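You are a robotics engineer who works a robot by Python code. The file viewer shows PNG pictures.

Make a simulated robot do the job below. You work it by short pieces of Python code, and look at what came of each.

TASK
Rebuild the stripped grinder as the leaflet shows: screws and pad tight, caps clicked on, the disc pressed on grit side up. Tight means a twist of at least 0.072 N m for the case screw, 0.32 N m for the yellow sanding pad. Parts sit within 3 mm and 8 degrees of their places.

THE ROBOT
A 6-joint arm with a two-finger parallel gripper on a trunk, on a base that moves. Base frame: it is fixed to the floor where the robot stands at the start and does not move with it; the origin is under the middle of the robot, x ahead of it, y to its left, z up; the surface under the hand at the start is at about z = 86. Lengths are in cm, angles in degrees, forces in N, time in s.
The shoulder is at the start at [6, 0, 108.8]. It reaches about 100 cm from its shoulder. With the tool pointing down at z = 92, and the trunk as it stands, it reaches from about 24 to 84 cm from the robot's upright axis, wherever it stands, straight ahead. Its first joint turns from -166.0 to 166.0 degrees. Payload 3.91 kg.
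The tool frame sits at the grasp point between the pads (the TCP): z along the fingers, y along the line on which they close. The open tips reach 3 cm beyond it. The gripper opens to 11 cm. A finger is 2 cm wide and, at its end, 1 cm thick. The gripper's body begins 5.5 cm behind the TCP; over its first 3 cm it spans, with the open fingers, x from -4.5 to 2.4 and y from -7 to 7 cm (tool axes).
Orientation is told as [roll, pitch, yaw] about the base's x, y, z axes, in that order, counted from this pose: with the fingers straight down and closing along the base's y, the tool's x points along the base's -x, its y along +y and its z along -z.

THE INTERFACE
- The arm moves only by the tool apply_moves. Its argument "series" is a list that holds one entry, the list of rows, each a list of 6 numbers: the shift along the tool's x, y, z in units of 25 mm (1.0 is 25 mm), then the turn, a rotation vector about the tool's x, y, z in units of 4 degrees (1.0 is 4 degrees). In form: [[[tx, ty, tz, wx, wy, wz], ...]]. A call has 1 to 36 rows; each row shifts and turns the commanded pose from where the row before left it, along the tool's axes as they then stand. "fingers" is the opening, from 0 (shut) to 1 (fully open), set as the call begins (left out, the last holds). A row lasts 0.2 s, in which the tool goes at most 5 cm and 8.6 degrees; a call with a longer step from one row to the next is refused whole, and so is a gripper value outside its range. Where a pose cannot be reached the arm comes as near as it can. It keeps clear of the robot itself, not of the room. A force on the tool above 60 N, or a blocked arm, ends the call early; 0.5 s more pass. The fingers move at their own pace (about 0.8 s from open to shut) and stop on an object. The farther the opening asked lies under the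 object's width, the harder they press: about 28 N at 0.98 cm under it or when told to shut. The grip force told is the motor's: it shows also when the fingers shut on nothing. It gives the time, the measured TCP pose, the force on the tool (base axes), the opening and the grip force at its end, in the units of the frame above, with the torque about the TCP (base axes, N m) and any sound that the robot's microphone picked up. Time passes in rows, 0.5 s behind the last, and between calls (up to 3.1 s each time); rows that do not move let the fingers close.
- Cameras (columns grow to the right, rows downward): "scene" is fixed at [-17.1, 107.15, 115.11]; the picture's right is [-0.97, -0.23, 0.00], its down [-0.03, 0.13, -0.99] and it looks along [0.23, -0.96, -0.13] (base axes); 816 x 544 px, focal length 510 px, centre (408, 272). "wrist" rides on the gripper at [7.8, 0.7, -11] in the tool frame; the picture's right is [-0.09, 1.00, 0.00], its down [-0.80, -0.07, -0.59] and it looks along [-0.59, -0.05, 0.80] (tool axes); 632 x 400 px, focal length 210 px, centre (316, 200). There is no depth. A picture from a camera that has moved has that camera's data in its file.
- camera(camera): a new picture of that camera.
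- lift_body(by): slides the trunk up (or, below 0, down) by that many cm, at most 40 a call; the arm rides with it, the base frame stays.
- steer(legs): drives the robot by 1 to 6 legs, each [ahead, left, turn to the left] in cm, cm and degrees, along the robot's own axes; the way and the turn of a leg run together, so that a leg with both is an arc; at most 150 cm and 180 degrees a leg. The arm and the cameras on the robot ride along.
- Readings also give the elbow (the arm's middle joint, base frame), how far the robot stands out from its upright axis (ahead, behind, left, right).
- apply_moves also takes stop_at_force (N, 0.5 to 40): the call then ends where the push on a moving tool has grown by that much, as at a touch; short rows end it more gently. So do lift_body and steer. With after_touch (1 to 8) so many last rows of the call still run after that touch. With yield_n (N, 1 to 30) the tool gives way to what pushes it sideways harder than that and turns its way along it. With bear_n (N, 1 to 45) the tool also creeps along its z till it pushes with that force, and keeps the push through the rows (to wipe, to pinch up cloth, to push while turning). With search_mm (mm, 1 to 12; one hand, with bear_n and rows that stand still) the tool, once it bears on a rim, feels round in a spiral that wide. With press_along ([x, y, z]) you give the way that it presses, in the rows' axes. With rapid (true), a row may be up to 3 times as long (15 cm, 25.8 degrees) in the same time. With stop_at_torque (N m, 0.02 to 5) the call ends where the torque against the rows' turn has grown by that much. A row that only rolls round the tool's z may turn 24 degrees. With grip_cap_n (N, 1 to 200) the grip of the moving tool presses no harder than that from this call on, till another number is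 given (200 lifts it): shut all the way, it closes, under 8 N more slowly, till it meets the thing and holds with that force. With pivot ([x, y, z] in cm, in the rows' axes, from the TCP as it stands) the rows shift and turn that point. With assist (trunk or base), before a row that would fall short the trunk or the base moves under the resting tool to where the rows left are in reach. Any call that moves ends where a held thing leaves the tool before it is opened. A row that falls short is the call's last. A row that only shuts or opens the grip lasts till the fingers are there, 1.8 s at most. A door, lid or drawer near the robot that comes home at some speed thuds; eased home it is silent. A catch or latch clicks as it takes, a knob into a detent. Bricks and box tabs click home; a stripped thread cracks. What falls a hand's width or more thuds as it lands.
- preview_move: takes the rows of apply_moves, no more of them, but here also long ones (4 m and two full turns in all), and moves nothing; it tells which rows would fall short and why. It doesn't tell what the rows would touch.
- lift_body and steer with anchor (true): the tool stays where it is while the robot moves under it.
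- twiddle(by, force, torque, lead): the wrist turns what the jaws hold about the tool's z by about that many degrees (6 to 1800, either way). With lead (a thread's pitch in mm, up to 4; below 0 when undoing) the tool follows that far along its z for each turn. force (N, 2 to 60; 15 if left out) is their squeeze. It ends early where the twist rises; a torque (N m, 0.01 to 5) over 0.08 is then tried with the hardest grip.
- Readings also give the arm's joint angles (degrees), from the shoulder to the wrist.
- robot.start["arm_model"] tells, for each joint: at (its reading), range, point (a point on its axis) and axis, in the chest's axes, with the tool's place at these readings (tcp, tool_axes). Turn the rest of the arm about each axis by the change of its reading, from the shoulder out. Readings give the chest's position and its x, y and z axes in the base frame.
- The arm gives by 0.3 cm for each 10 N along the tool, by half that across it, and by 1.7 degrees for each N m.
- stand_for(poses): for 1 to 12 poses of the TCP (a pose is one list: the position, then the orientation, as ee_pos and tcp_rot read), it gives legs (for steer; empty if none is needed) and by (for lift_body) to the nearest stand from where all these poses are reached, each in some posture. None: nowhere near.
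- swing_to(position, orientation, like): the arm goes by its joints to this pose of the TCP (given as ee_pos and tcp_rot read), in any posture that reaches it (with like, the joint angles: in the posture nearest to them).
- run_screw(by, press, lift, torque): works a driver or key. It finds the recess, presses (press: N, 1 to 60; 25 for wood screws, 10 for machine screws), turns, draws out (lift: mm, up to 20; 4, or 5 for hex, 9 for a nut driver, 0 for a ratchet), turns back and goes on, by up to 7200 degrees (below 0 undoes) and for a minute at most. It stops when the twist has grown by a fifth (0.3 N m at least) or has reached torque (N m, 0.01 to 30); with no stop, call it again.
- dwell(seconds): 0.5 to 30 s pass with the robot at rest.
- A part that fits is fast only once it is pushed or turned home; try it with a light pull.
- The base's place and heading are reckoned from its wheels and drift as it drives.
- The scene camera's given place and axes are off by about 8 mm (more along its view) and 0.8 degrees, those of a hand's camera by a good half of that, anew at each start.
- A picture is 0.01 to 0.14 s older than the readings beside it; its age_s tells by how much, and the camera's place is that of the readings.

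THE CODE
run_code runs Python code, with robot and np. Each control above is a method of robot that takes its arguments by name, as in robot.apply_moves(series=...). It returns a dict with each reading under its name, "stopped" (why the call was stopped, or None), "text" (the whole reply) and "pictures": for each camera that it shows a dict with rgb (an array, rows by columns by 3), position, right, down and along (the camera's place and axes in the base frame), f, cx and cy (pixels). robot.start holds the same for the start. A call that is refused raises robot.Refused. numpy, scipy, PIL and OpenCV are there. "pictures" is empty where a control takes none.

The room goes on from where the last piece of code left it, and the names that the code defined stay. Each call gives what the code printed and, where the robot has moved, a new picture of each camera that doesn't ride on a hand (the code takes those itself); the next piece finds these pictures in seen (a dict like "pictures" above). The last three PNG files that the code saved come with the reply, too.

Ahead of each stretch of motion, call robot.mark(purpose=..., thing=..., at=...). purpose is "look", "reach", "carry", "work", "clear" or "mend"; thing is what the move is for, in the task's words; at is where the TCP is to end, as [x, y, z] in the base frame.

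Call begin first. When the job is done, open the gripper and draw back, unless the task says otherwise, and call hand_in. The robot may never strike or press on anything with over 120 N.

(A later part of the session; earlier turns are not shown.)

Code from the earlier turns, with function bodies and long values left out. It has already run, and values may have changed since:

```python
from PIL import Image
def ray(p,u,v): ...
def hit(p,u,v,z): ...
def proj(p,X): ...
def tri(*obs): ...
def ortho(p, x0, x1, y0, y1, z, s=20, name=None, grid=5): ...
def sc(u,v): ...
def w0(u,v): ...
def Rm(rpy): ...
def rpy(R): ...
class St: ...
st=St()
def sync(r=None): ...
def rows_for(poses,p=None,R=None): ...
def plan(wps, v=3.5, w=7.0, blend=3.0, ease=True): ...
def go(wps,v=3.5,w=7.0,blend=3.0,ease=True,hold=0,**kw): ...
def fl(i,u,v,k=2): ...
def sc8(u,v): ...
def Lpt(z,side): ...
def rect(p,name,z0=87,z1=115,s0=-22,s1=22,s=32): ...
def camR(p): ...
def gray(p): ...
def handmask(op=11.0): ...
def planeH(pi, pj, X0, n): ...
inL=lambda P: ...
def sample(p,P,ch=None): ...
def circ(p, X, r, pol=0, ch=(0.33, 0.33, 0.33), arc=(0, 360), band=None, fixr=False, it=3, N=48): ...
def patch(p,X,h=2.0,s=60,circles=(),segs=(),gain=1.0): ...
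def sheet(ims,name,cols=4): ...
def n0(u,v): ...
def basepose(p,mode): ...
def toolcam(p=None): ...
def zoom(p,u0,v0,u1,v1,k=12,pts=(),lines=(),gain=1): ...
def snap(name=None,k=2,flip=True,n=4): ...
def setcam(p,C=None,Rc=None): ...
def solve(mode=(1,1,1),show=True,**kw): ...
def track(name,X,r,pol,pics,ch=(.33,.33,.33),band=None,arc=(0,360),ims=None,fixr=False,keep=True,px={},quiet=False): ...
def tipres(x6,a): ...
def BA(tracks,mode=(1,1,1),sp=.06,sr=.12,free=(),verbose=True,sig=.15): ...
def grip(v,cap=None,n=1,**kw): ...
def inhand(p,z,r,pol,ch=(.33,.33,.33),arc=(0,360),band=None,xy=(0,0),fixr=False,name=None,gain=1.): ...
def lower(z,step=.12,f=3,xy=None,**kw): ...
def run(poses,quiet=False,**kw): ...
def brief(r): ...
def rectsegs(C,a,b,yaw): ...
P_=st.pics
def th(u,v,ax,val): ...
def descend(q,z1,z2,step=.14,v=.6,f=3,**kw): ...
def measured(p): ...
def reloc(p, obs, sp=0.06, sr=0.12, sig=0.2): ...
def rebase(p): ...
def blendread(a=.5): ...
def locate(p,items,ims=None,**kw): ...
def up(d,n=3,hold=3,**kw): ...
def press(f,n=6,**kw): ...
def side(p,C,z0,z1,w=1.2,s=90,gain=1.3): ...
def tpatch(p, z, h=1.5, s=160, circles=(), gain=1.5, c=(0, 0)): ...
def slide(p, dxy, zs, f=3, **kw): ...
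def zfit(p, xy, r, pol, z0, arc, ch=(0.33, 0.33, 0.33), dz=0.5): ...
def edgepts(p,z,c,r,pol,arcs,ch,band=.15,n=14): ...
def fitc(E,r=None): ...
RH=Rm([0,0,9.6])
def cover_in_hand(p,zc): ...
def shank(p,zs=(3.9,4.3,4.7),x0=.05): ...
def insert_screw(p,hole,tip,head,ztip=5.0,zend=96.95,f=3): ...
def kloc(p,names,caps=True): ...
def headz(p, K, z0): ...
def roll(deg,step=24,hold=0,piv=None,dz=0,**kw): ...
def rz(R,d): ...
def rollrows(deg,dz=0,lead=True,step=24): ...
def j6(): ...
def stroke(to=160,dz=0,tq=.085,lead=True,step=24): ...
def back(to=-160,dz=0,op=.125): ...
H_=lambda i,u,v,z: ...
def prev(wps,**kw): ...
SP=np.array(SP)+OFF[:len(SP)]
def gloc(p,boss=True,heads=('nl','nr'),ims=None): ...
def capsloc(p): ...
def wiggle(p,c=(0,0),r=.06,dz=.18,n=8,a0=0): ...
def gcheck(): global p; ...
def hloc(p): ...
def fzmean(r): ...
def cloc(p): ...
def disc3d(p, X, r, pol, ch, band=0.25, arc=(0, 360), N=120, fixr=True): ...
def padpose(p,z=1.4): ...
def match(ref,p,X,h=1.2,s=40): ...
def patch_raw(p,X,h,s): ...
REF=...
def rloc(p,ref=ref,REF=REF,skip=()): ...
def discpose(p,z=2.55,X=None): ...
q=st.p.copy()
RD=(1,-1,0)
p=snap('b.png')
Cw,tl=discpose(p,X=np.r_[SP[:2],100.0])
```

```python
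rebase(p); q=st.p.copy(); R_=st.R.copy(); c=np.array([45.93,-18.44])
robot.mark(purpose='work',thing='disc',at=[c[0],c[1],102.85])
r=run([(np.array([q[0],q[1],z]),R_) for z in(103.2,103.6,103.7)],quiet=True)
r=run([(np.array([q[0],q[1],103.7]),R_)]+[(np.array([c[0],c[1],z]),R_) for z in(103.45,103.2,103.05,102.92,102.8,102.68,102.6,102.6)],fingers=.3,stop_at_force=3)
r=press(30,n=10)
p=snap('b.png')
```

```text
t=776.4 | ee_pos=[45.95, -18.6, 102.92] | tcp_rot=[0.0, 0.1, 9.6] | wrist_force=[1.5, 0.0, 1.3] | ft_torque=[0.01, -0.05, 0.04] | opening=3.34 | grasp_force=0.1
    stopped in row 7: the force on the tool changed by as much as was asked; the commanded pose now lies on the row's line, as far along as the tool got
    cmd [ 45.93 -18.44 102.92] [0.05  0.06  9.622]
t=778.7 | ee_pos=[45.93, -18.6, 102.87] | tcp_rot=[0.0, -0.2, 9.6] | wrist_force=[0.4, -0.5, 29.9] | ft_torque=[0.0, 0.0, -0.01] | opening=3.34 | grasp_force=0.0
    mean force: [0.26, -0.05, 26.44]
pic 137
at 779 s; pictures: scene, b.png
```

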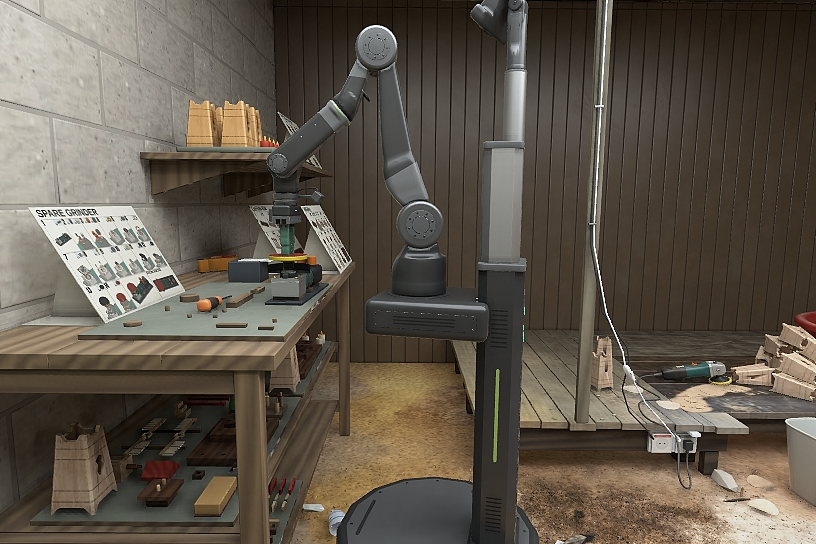

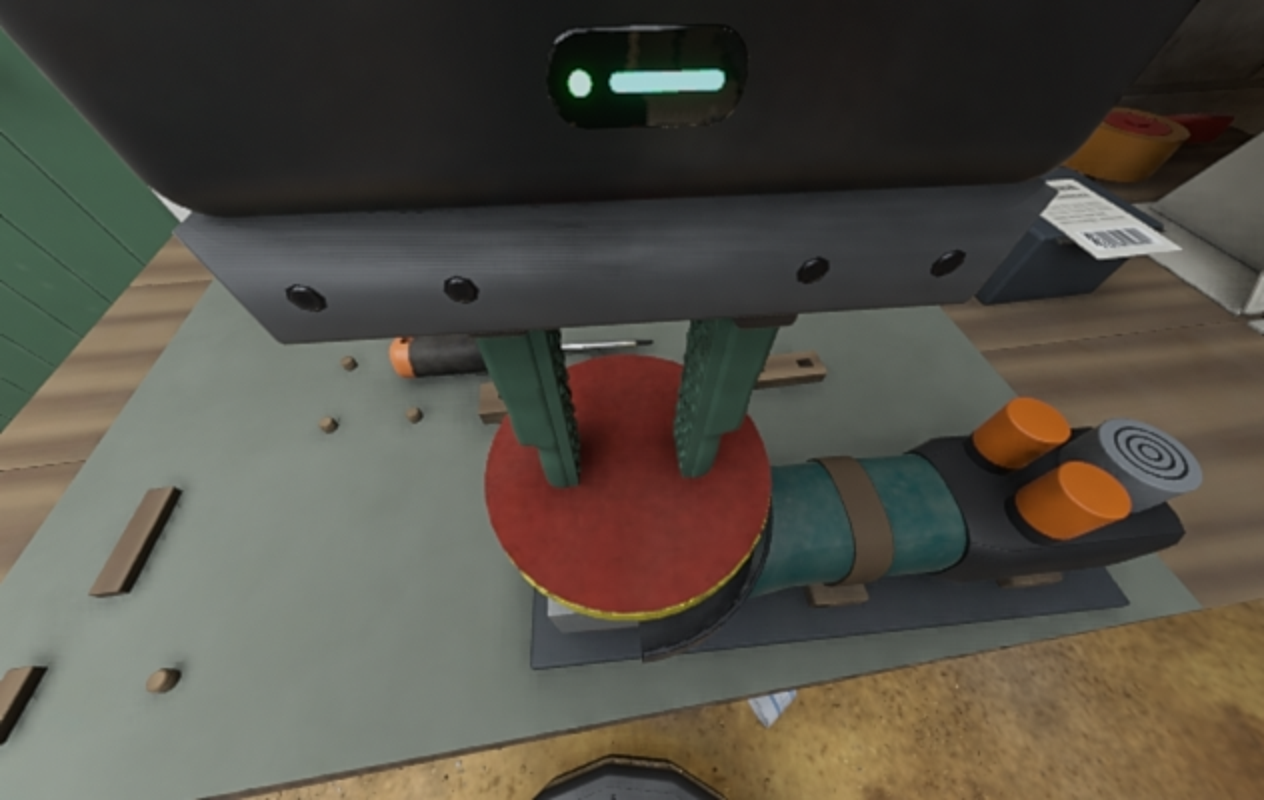

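```python
print(r['text'])
p['cp']=np.array(r['ee_pos']); setcam(p)
ref3=P_[136]
rloc(p,ref3,[(X,h) for X,h in REF],skip=(1,))
Cw,tl,res=disc3d(p,np.r_[SP[:2],99.8],5.0,-1,RD,band=.35,arc=(65,310)); print(Cw,tl,res)
Cw2,tl,res=disc3d(ref3,np.r_[SP[:2],99.8],5.0,-1,RD,band=.35,arc=(65,310)); print(Cw2,tl,res)
sheet([patch(q_,np.array([41.3,-19.2,99.8]),h=1.5,s=150,gain=1.3) for q_ in(ref3,p)],'a.png',cols=2)
```

```text
t: 778.7
ee_pos: [45.93, -18.6, 102.87]
tcp_rot: [0.0, -0.2, 9.6]
wrist_force: [0.4, -0.5, 29.9]
mean force: [0.26, -0.05, 26.44]
ft_torque: [0.0, 0.0, -0.01]
opening: 3.34
grasp_force: 0.0
joint angles: [-15.4, 21.3, 0.0, 109.4, 0.0, 49.2, 5.7]
elbow: [21.01, -18.63, 150.69]
joints allow a turn about the tool's z of: [160.0, -170.0]
trunk travel left (down, up): [-50.3, 3.7]
robot x, y, heading: [4.35, -21.4, -0.1]
stands out: [46.1, 28.0, 28.0, 28.0]
chest position: [4.42, -21.49, 108.84]
chest axes: [[1.0, -0.0015, 0.0009], [0.0015, 1.0, -0.0001], [-0.0009, 0.0001, 1.0]]
  0 [-0.07  -0.188] 0.995;  2 [-0.081 -0.212] 0.982;  3 [-0.098 -0.217] 0.999;  4 [-0.102 -0.116] 0.986;  5 [-0.102 -0.106] 0.986;  6 [-0.181  0.002] 0.99;  7 [-0.159 -0.   ] 0.995;  9 [-0.141  0.014] 0.983;
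reloc [ 45.973 -18.487 102.941] [ 0.05  -0.165  9.673] shift [ 0.093  0.098  0.099 -0.005  0.012  0.046] res [ 0.3 -0.   0.1  0.1 -0.  -0.1 -0.   0.3  0.4  0.3  0.1  0.2  0.3  0.2 -0.5 -0. ]
reloc [ 45.972 -18.482 102.942] [ 0.04  -0.174  9.677] shift [ 0.092  0.102  0.1   -0.012  0.003  0.05 ] res [ 0.4 -0.  -0.   0.1  0.  -0.1 -0.1  0.3  0.4  0.1  0.1  0.2  0.3  0.1 -0.1  0.2 -0.4 -0. ]
[ 45.972 -18.451  99.827] [ 0.703 -0.263] 0.006411539456865795
[ 45.953 -18.419  99.841] [ 0.739 -0.12 ] 0.00642745459647287
at 779 s; pictures: a.png
```

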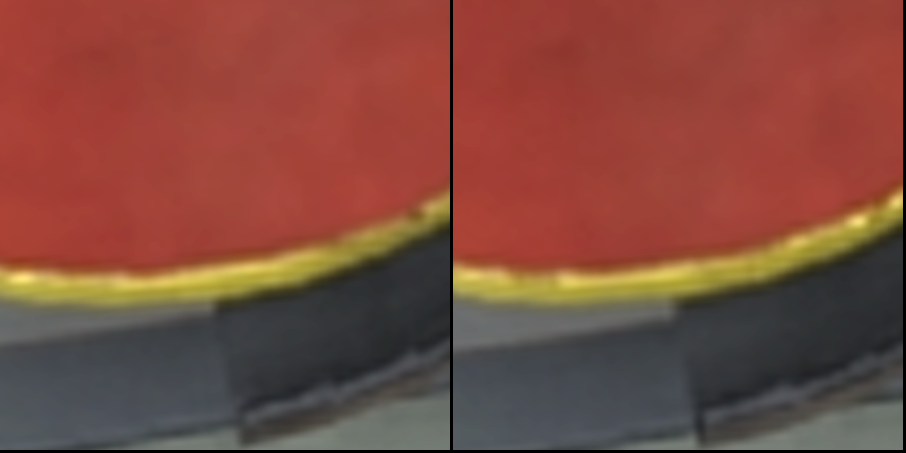

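```python
r=press(42,n=7)
rebase(p); st.p[2]=102.94-42/21.; q=st.p.copy(); R_=st.R.copy()
r=run([(np.array([q[0],q[1],z]),R_) for z in(101.6,102.4,103.1,103.5,103.6)])
r=grip(1.)
p=snap('b.png'); rloc(p,ref3,REF,skip=(1,)); Cw,tl=discpose(p,X=np.r_[SP[:2],99.83]); print('disc - spindle',Cw-SP)
```

```text
t=780.3 | ee_pos=[45.93, -18.6, 102.93] | tcp_rot=[0.0, -0.3, 9.6] | wrist_force=[-0.6, -0.4, 40.2] | ft_torque=[-0.02, 0.07, 0.03] | opening=3.34 | grasp_force=0.0
    mean force: [-0.37, -0.05, 40.06]
t=781.8 | ee_pos=[45.7, -18.59, 104.15] | tcp_rot=[0.0, -0.3, 9.6] | wrist_force=[0.1, 0.0, -0.5] | ft_torque=[-0.02, 0.0, 0.0] | opening=3.34 | grasp_force=0.1
    cmd [ 45.972 -18.482 103.6  ] [ 0.04  -0.174  9.677]
t=782.9 | ee_pos=[45.73, -18.55, 104.13] | tcp_rot=[0.0, -0.2, 9.6] | wrist_force=[0.2, 1.0, -0.4] | ft_torque=[-0.02, 0.01, -0.04] | opening=10.96 | grasp_force=0.1
    mean force: [0.03, -0.1, 0.12]
pic 138
  0 [-0.039 -0.131] 0.985;  2 [-0.052 -0.184] 0.995;  3 [-0.111 -0.213] 0.98;  4 [-0.077 -0.042] 0.99;  5 [-0.087 -0.023] 0.964;  6 [-0.175  0.144] 0.979;  7 [-0.18  0.16] 0.991;  9 [-0.134  0.169] 0.981;
reloc [ 45.928 -18.481 104.076] [-0.02  -0.197  9.687] shift [ 0.084  0.026  0.08  -0.005 -0.023  0.053] res [-0.2 -0.3  0.3 -0.3  0.1  0.5 -0.1  0.2  0.4  0.5 -0.1 -0.5  0.2  0.6 -0.5  0.1]
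reloc [ 45.938 -18.485 104.07 ] [-0.008 -0.169  9.697] shift [0.094 0.023 0.074 0.001 0.007 0.063] res [-0.1 -0.2  0.3 -0.1 -0.   0.3  0.   0.2  0.1  0.4 -0.3 -0.2 -0.   0.4  0.7  0.1 -0.6 -0.1]
disc [ 45.969 -18.441  99.803] tilt [ 0.197 -0.289] 0.007 tool [-0.026  0.038  4.267]
disc - spindle [0.032 0.04  1.944]
at 783 s; pictures: scene, b.png
```

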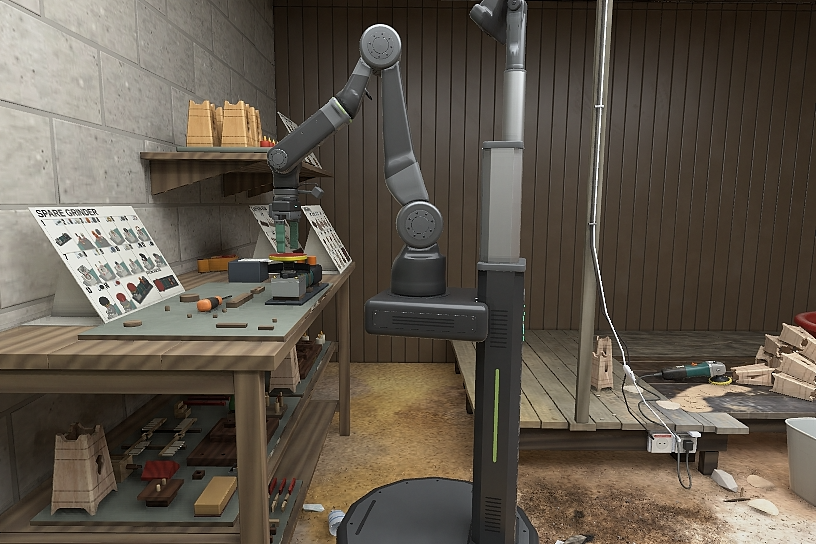

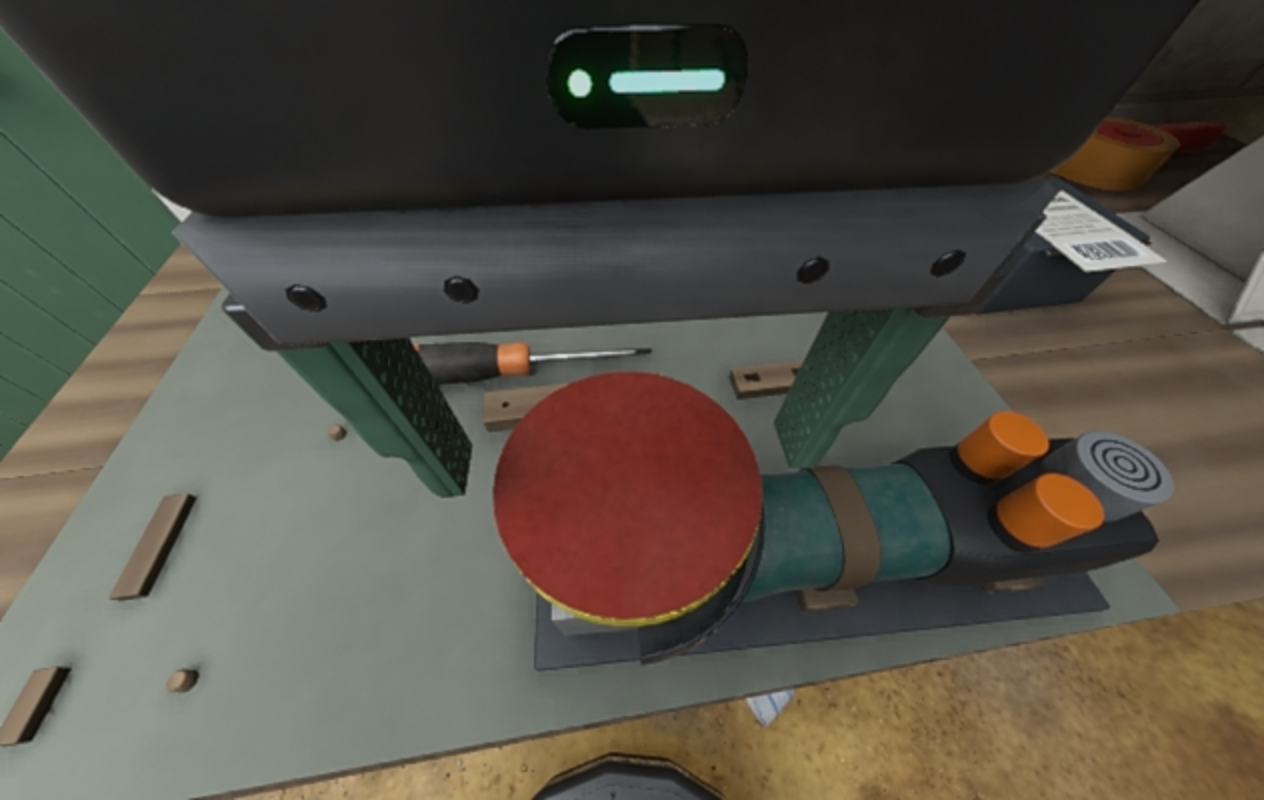

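```python
r=slide(p,(-.02,.02),[103.6,103.15,102.9,102.82,102.82],f=3)
r=grip(0,cap=5,n=2)
p=snap('b.png'); Cw,tl=discpose(p,z=3.0)
```

```text
t=784.2 | ee_pos=[45.84, -18.51, 102.85] | tcp_rot=[0.0, -0.2, 9.6] | wrist_force=[-0.1, 0.2, -0.2] | ft_torque=[-0.02, 0.0, 0.01] | opening=10.96 | grasp_force=0.1
    cmd [ 45.954 -18.462 102.82 ] [-0.008 -0.169  9.697]
t=785.9 | ee_pos=[45.85, -18.49, 102.84] | tcp_rot=[-0.1, 0.0, 9.7] | wrist_force=[-1.7, 0.1, 1.5] | ft_torque=[0.0, 0.05, -0.07] | opening=9.95 | grasp_force=3.2
    mean force: [-0.22, 0.03, 0.19]
pic 139
disc [ 45.894 -18.461  99.895] tilt [ 0.137 -0.395] 0.01 tool [-0.05   0.002  2.927]
at 786 s; pictures: scene, b.png
```

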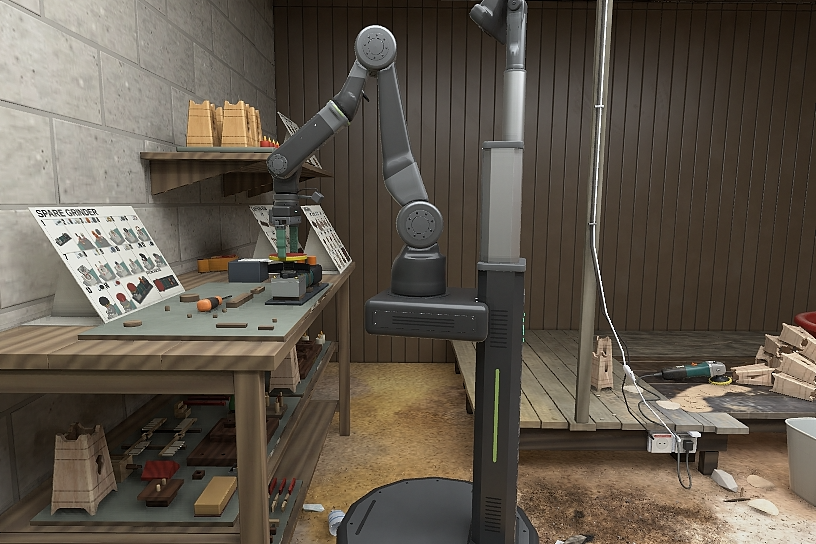

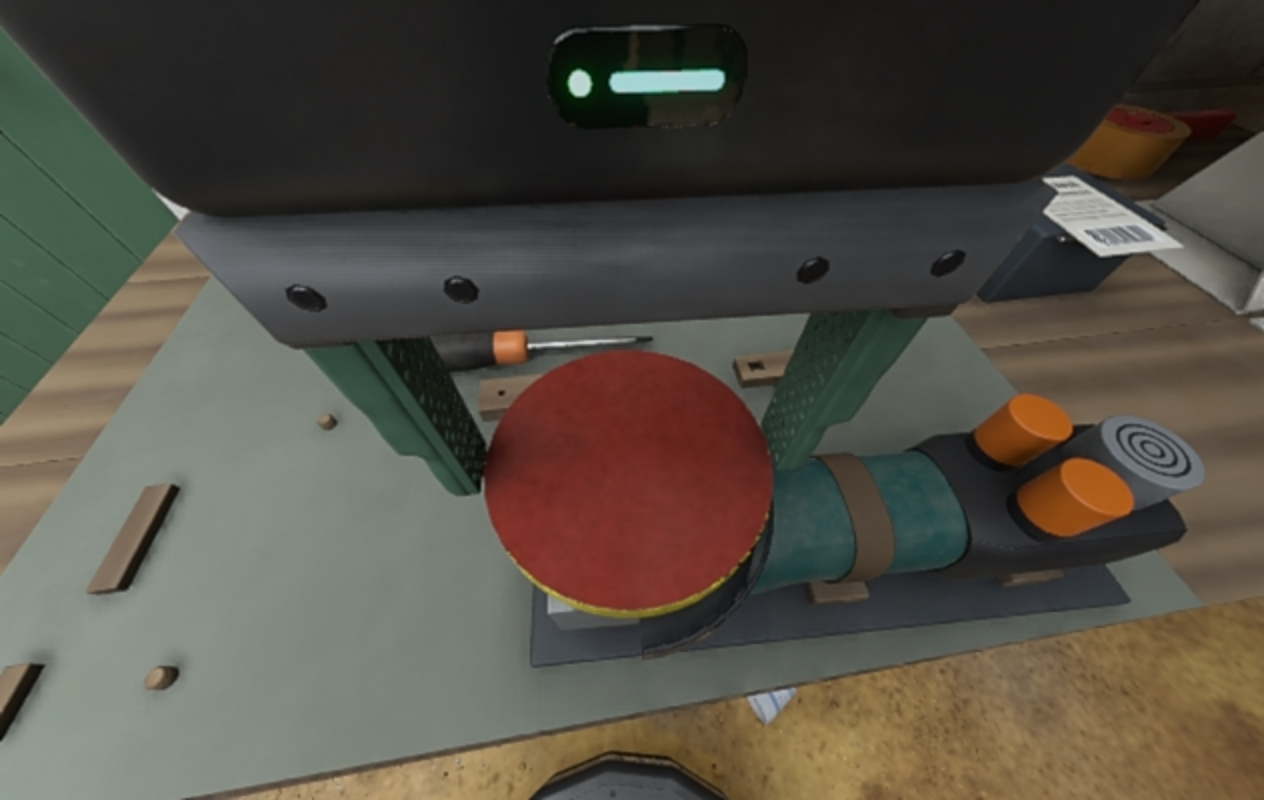

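```python
for d in(.12,.12,.14):
    r=up(d,n=2,hold=3); st.p=st.p+[0,0,d]
    p=snap(); Cw,tl=discpose(p,z=3.05)
    if r['opening']<9.5: break
Image.fromarray(p['rgb']).resize((1264,800),Image.BICUBIC).rotate(180).save('b.png')
```

```text
t=787.1 | ee_pos=[45.92, -18.48, 102.93] | tcp_rot=[-0.1, -0.1, 9.7] | wrist_force=[0.5, 0.0, 0.0] | ft_torque=[0.02, 0.02, -0.01] | opening=9.94 | grasp_force=2.8
    mean force: [-0.29, -0.52, -0.53]
pic 140
disc [ 45.93  -18.475  99.853] tilt [ 0.097 -0.382] 0.01 tool [-0.012 -0.     3.077]
t=788.2 | ee_pos=[45.95, -18.4, 103.05] | tcp_rot=[0.0, 0.0, 9.6] | wrist_force=[0.2, -0.5, 0.8] | ft_torque=[0.01, 0.03, 0.02] | opening=9.47 | grasp_force=0.0
    mean force: [0.07, -0.2, 1.09]
    stopped in row 4: the held thing left the tool; the commanded pose is now the measured one
pic 141
disc [ 45.928 -18.482  99.85 ] tilt [ 0.101 -0.344] 0.008 tool [-0.007 -0.034  3.162]
at 789 s; pictures: scene, b.png
```

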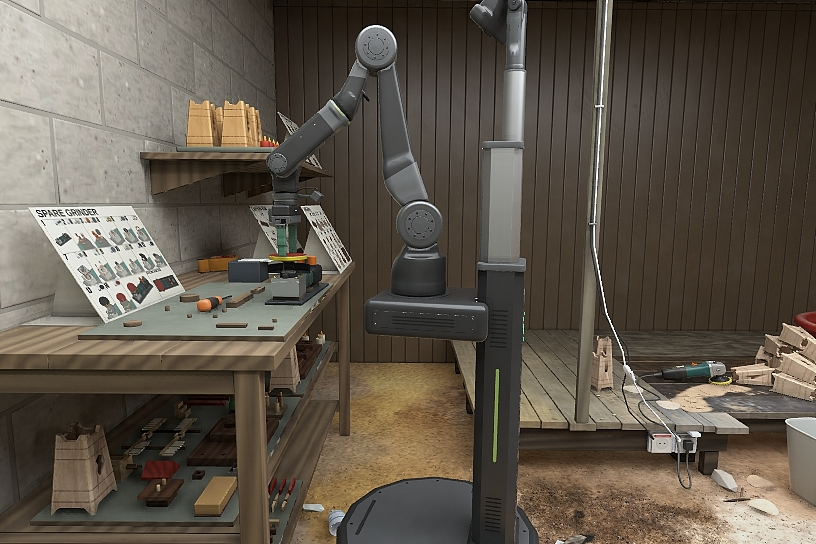

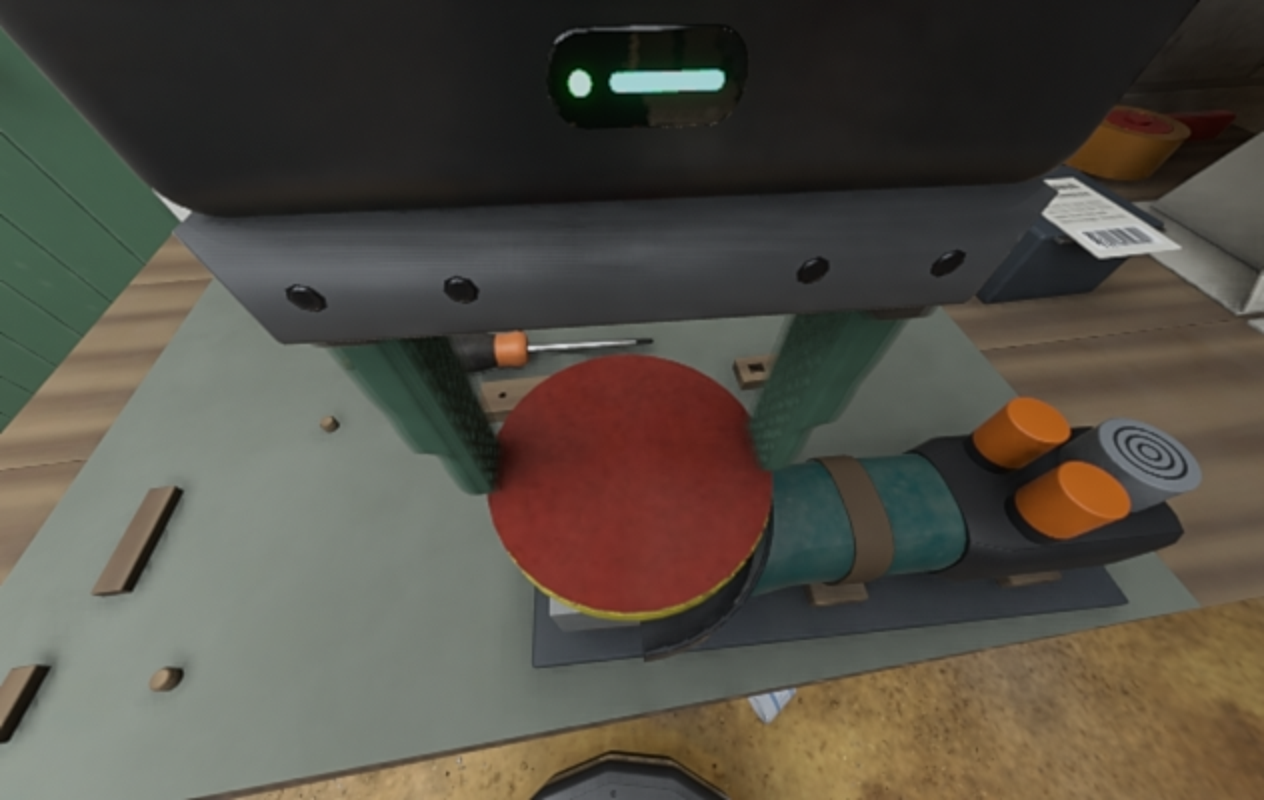

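```python
sync(); q=st.p.copy()
robot.mark(purpose='clear',thing='disc',at=[38,-22,114])
go([([q[0],q[1],108],RH),([38,-22,114],RH)],v=3,blend=2,fingers=1.,grip_cap_n=200)
p=snap('b.png')
Cw,tl=discpose(p,X=np.r_[SP[:2],99.83]); print(Cw-SP)
sc=robot.camera(camera='scene')['pictures']['scene']['rgb']
Image.fromarray(sc[235:320,240:350]).resize((1100,850),Image.BICUBIC).save('a.png')
```

```text
t=791.3 | ee_pos=[37.99, -22.12, 113.96] | tcp_rot=[0.0, 0.0, 9.6] | wrist_force=[-0.4, -0.4, 0.3] | ft_torque=[0.01, 0.01, 0.01] | opening=10.98 | grasp_force=0.1
    cmd [ 38. -22. 114.] [0.  0.  9.6]
pic 142
disc [ 45.991 -18.4    99.775] tilt [ 0.324 -0.103] 0.009 tool [-8.516  2.256 14.176]
[0.054 0.081 1.915]
at 791 s; pictures: scene, b.png, a.png
```

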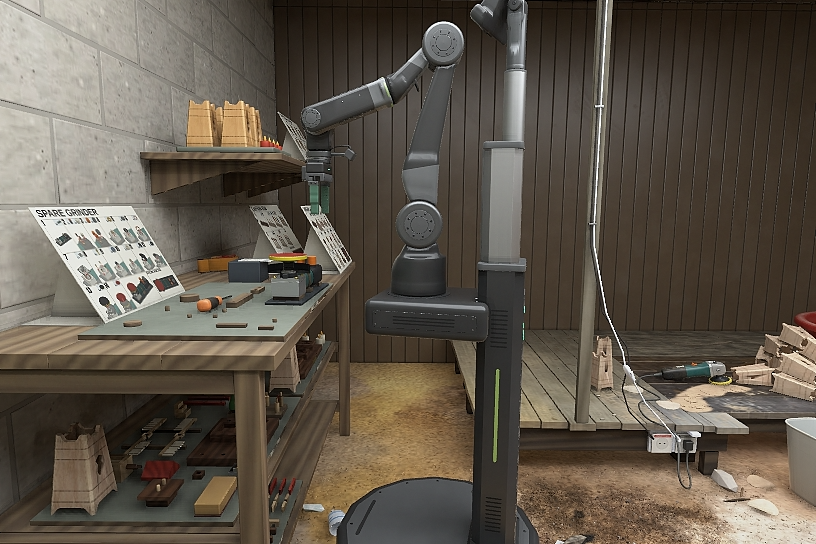

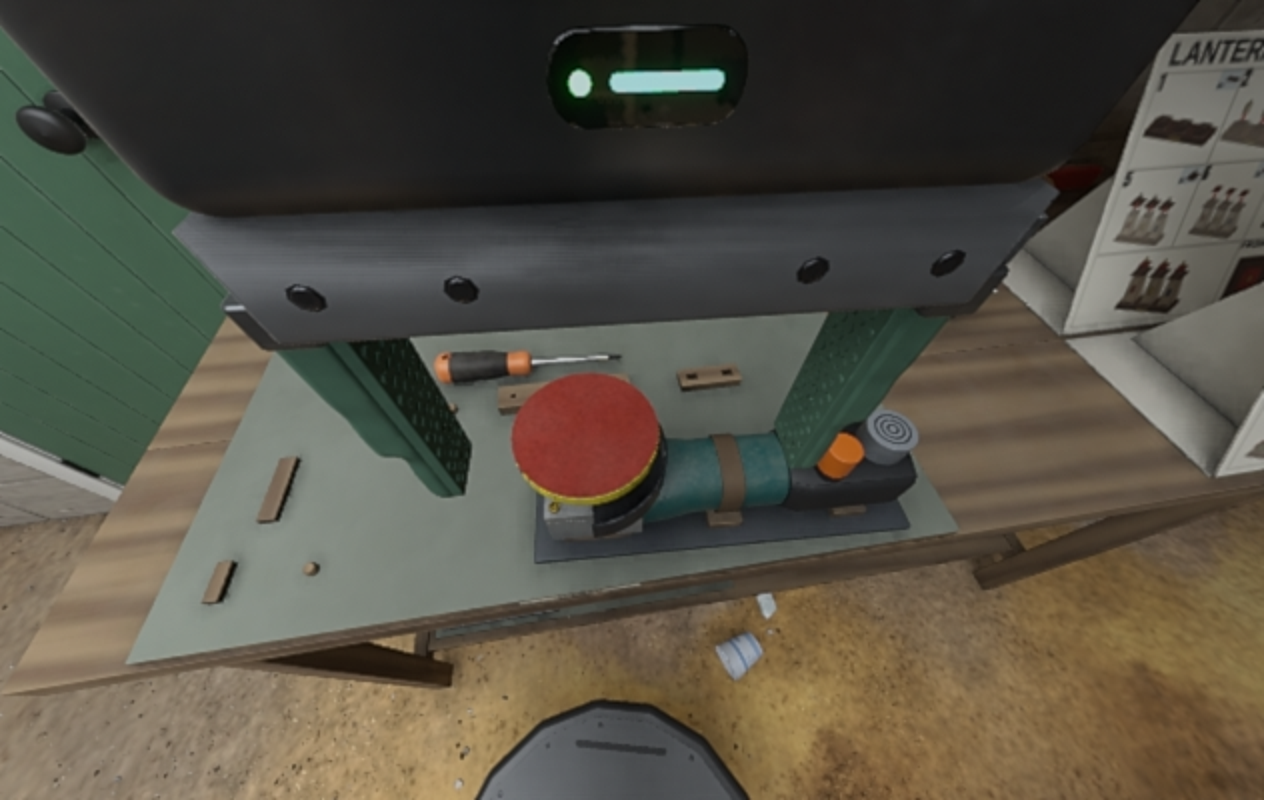

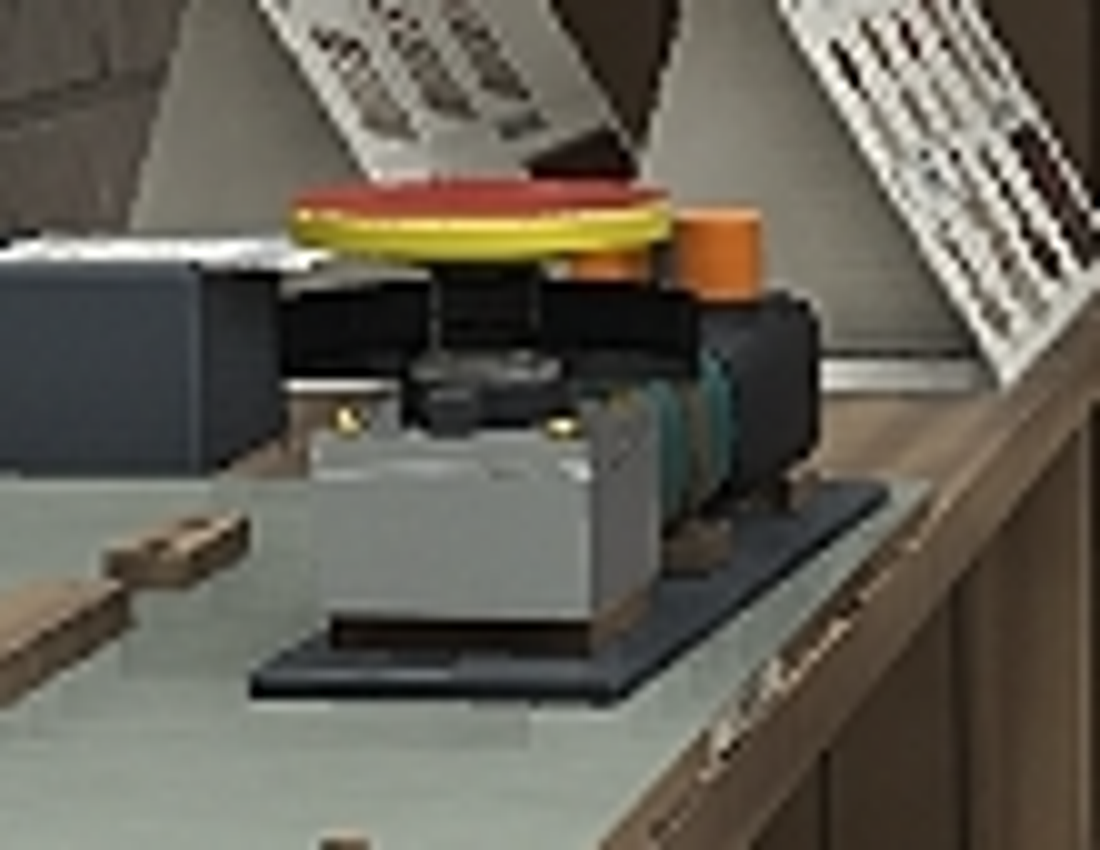

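Request:
hand_in()

```text
Handed in.
```

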